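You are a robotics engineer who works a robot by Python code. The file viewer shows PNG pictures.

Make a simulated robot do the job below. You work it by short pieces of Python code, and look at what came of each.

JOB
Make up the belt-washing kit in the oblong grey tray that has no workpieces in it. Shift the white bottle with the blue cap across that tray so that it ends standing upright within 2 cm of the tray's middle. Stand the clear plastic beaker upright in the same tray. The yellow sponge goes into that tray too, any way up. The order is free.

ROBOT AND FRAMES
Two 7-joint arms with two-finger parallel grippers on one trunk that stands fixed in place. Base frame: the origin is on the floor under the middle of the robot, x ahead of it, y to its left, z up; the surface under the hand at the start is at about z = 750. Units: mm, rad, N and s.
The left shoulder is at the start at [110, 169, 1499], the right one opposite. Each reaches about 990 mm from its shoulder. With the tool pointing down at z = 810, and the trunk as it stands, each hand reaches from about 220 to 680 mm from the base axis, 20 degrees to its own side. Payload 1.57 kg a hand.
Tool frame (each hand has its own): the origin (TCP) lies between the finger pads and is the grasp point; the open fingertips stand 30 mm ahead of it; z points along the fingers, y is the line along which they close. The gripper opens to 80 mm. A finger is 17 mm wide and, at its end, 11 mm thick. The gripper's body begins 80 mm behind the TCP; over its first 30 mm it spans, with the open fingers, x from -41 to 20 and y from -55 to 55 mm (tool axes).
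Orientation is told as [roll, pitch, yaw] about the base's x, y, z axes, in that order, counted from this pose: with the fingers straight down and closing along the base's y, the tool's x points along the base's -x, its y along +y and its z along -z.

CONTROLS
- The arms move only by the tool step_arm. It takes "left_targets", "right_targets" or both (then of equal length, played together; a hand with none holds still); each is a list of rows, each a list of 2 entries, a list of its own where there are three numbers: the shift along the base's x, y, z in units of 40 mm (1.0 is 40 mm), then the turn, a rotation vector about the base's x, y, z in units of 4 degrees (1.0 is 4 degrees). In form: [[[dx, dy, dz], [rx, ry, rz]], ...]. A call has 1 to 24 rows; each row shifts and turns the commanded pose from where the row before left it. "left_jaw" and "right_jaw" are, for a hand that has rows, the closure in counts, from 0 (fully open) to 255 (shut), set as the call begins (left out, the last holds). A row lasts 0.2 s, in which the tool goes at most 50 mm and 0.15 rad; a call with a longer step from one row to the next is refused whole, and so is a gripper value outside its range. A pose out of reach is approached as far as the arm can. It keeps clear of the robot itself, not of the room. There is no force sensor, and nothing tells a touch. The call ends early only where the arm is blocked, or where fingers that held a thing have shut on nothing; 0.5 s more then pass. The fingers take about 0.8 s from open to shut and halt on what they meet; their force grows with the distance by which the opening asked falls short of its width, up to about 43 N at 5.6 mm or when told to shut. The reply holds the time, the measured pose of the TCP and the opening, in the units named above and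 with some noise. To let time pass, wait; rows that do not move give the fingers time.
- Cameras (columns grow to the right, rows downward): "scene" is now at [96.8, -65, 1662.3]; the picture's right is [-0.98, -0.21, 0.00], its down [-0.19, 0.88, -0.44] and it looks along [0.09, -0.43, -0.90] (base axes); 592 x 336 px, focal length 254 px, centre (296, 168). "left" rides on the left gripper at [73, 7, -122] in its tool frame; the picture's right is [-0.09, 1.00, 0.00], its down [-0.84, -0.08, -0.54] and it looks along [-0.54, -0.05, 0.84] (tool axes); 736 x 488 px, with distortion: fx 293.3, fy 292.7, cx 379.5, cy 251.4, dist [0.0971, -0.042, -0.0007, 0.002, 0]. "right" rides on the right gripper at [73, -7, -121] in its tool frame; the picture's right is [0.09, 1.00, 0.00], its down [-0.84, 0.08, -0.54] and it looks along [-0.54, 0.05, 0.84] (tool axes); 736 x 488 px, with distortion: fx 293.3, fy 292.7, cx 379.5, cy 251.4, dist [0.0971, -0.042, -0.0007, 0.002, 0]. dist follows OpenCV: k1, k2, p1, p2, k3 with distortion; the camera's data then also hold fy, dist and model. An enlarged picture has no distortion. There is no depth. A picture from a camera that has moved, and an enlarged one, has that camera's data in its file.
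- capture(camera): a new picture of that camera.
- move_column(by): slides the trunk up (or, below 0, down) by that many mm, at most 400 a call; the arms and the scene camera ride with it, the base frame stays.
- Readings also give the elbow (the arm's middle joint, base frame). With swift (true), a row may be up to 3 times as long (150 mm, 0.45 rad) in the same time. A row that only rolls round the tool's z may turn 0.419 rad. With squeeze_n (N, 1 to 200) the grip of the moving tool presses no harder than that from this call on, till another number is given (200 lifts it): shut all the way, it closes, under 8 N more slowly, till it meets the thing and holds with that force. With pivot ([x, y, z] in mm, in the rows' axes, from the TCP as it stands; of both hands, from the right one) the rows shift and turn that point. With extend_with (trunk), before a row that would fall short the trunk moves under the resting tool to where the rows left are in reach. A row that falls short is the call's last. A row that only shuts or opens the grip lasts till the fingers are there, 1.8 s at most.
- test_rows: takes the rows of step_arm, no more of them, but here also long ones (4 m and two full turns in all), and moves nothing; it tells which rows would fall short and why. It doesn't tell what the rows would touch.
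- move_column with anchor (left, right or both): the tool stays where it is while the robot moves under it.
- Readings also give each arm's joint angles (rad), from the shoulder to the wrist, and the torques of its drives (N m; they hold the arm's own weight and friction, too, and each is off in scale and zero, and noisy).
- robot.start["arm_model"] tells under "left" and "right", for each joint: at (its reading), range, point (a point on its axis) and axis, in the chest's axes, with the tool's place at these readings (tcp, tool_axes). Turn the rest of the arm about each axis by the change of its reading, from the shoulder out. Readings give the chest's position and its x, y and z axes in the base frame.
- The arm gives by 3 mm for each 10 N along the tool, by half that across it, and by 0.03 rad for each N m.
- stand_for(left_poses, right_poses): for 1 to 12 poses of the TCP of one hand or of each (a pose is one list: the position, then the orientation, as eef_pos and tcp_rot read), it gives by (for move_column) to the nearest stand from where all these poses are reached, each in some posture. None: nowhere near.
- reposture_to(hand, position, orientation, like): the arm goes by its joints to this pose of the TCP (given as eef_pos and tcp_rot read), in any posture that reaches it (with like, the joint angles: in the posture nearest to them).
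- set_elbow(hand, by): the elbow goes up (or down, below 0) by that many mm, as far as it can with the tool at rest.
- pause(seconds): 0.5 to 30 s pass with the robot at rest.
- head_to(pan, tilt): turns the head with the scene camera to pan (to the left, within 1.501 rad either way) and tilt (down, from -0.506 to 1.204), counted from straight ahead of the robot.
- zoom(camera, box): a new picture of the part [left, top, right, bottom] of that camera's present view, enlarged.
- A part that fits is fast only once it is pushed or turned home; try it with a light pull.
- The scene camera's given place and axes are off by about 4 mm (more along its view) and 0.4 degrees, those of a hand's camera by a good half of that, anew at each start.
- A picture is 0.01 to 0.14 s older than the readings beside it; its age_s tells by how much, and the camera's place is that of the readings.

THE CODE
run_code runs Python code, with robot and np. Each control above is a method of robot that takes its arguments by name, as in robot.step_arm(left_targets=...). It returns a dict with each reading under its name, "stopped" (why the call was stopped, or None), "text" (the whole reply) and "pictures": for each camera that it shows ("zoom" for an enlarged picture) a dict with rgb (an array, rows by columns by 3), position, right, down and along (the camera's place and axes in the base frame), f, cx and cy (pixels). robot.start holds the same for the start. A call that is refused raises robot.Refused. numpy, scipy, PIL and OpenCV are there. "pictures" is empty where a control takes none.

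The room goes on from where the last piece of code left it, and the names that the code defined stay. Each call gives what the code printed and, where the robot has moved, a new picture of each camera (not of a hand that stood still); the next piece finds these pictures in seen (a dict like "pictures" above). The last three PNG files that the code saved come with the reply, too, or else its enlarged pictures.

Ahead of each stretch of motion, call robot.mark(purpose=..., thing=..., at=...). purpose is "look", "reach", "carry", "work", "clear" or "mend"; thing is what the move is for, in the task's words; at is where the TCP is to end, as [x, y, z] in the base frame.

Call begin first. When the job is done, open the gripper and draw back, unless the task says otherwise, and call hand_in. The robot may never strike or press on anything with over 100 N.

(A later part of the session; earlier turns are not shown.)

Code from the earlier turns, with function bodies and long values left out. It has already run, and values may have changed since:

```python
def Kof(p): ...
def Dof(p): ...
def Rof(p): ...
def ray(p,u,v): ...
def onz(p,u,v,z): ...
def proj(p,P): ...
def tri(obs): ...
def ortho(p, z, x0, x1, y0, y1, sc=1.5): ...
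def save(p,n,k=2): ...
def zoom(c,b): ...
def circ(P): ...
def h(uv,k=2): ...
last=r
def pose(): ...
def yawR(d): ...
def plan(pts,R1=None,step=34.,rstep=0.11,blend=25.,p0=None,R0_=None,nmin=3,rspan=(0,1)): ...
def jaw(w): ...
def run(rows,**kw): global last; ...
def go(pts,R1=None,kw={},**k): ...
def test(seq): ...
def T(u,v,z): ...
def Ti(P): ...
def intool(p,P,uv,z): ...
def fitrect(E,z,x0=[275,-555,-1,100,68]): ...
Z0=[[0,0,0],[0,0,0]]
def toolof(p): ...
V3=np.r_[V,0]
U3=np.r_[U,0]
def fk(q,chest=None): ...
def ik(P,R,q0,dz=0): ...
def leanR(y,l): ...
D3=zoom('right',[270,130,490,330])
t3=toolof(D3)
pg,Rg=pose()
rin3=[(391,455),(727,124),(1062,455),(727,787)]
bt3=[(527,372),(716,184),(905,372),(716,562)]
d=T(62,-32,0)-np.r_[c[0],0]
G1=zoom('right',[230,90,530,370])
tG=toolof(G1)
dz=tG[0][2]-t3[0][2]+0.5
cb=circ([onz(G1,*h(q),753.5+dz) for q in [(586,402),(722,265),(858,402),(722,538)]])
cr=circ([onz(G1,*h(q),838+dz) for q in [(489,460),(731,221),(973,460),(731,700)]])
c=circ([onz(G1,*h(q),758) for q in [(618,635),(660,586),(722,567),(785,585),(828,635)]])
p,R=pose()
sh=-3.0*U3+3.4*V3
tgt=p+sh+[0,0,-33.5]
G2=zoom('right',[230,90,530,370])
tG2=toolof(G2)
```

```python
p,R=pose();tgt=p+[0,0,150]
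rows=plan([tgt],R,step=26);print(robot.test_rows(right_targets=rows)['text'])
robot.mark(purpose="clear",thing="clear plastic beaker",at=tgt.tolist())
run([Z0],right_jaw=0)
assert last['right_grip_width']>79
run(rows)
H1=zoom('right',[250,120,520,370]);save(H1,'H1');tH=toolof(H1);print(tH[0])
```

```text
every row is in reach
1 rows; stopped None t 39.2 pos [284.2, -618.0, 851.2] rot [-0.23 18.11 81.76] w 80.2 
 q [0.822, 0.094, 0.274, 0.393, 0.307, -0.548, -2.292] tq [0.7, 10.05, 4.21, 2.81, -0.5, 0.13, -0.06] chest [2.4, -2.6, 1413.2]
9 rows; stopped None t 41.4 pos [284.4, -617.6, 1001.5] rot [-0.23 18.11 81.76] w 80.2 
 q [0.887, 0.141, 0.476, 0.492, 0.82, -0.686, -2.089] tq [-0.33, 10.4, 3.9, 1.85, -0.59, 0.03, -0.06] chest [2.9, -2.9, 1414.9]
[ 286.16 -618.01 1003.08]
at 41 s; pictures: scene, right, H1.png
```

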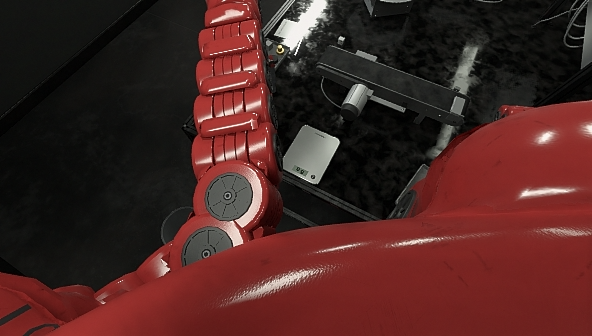

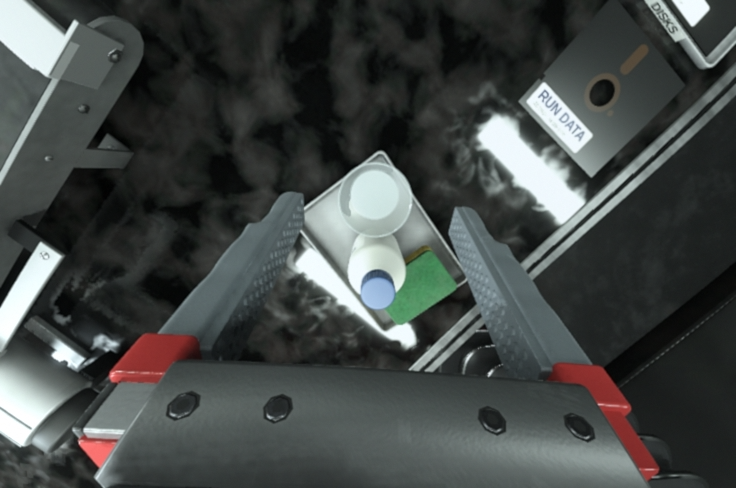

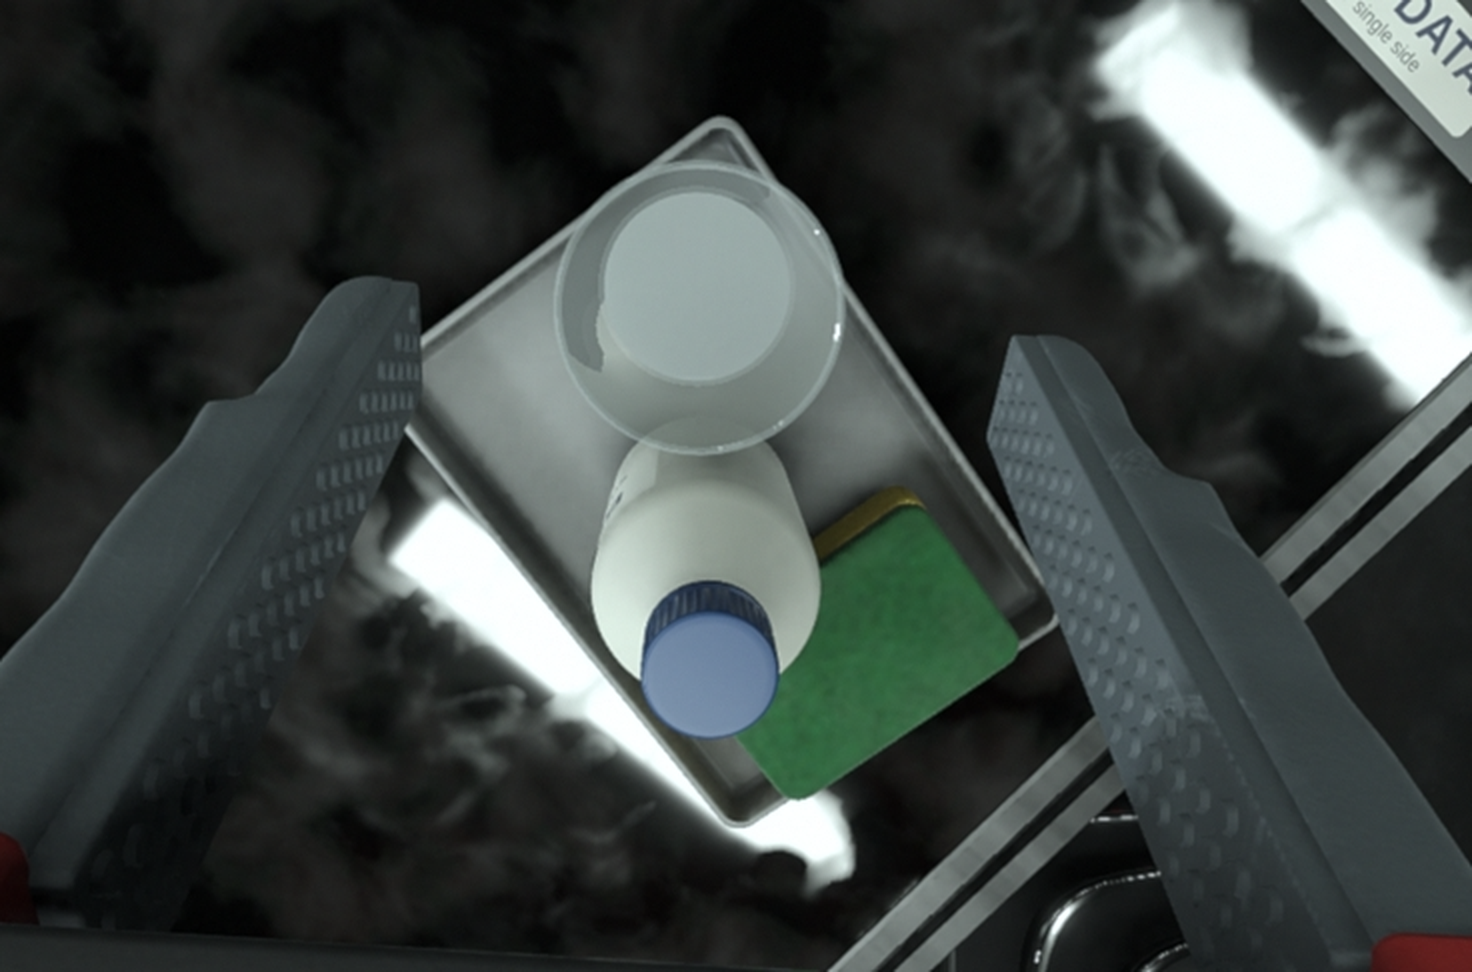

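```python
E6={'v-':[(H1,(740,126)),(H1,(1025,545))],'v+':[(H1,(405,432)),(H1,(722,820))],'u-':[(H1,(1052,628)),(H1,(755,822))],'u+':[(H1,(706,120)),(H1,(422,334))]}
x,e=fitrect(E6,776);print('tray',x,np.degrees(x[2]),e)
def rel(c): return Ti(c[0])-Ti(x[:2])
c=circ([onz(H1,*h(q),907.5) for q in [(641,675),(710,612),(779,675),(710,738)]]);print('cap',c[1],rel(c),np.linalg.norm(rel(c)))
c=circ([onz(H1,*h(q),851) for q in [(591,590),(606,643),(638,678),(780,673),(808,638),(821,590)]]);print('shoulder',c[1],rel(c),np.linalg.norm(rel(c)))
c=circ([onz(H1,*h(q),841) for q in [(554,308),(699,161),(845,308),(699,455)]]);print('beaker rim',c[1],rel(c))
c=circ([onz(H1,*h(q),757) for q in [(604,287),(697,193),(791,287),(697,381)]]);print('beaker bottom',c[1],rel(c))
print('sponge',[Ti(onz(H1,*h(q),785))-Ti(x[:2]) for q in [(900,510),(822,565),(1010,660),(808,796)]])
H2=robot.capture(camera='right')['pictures']['right'];print('disk corner',onz(H2,519,101,752))
```

```text
tray [ 279.91 -556.1    -1.    100.05   70.05] -57.442703302786136 0.2991858833044603
cap 14.821153940805289 [ 0.87 10.34] 10.372787566920028
shoulder 30.298724368076336 [ 0.61 10.5 ] 10.516454014203402
beaker rim 37.255508381570074 [ 59.92 -30.65]
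beaker bottom 30.348154758930807 [ 59.91 -30.74]
sponge [array([-32.4 , -43.19]), array([-32.83, -12.63]), array([-96.98, -44.38]), array([-98.12,  37.95])]
disk corner [ 109.61 -719.85  752.  ]
at 41 s; pictures: none, as the robot has not moved
```

Request:
hand_in()

```text
Handed in.
```

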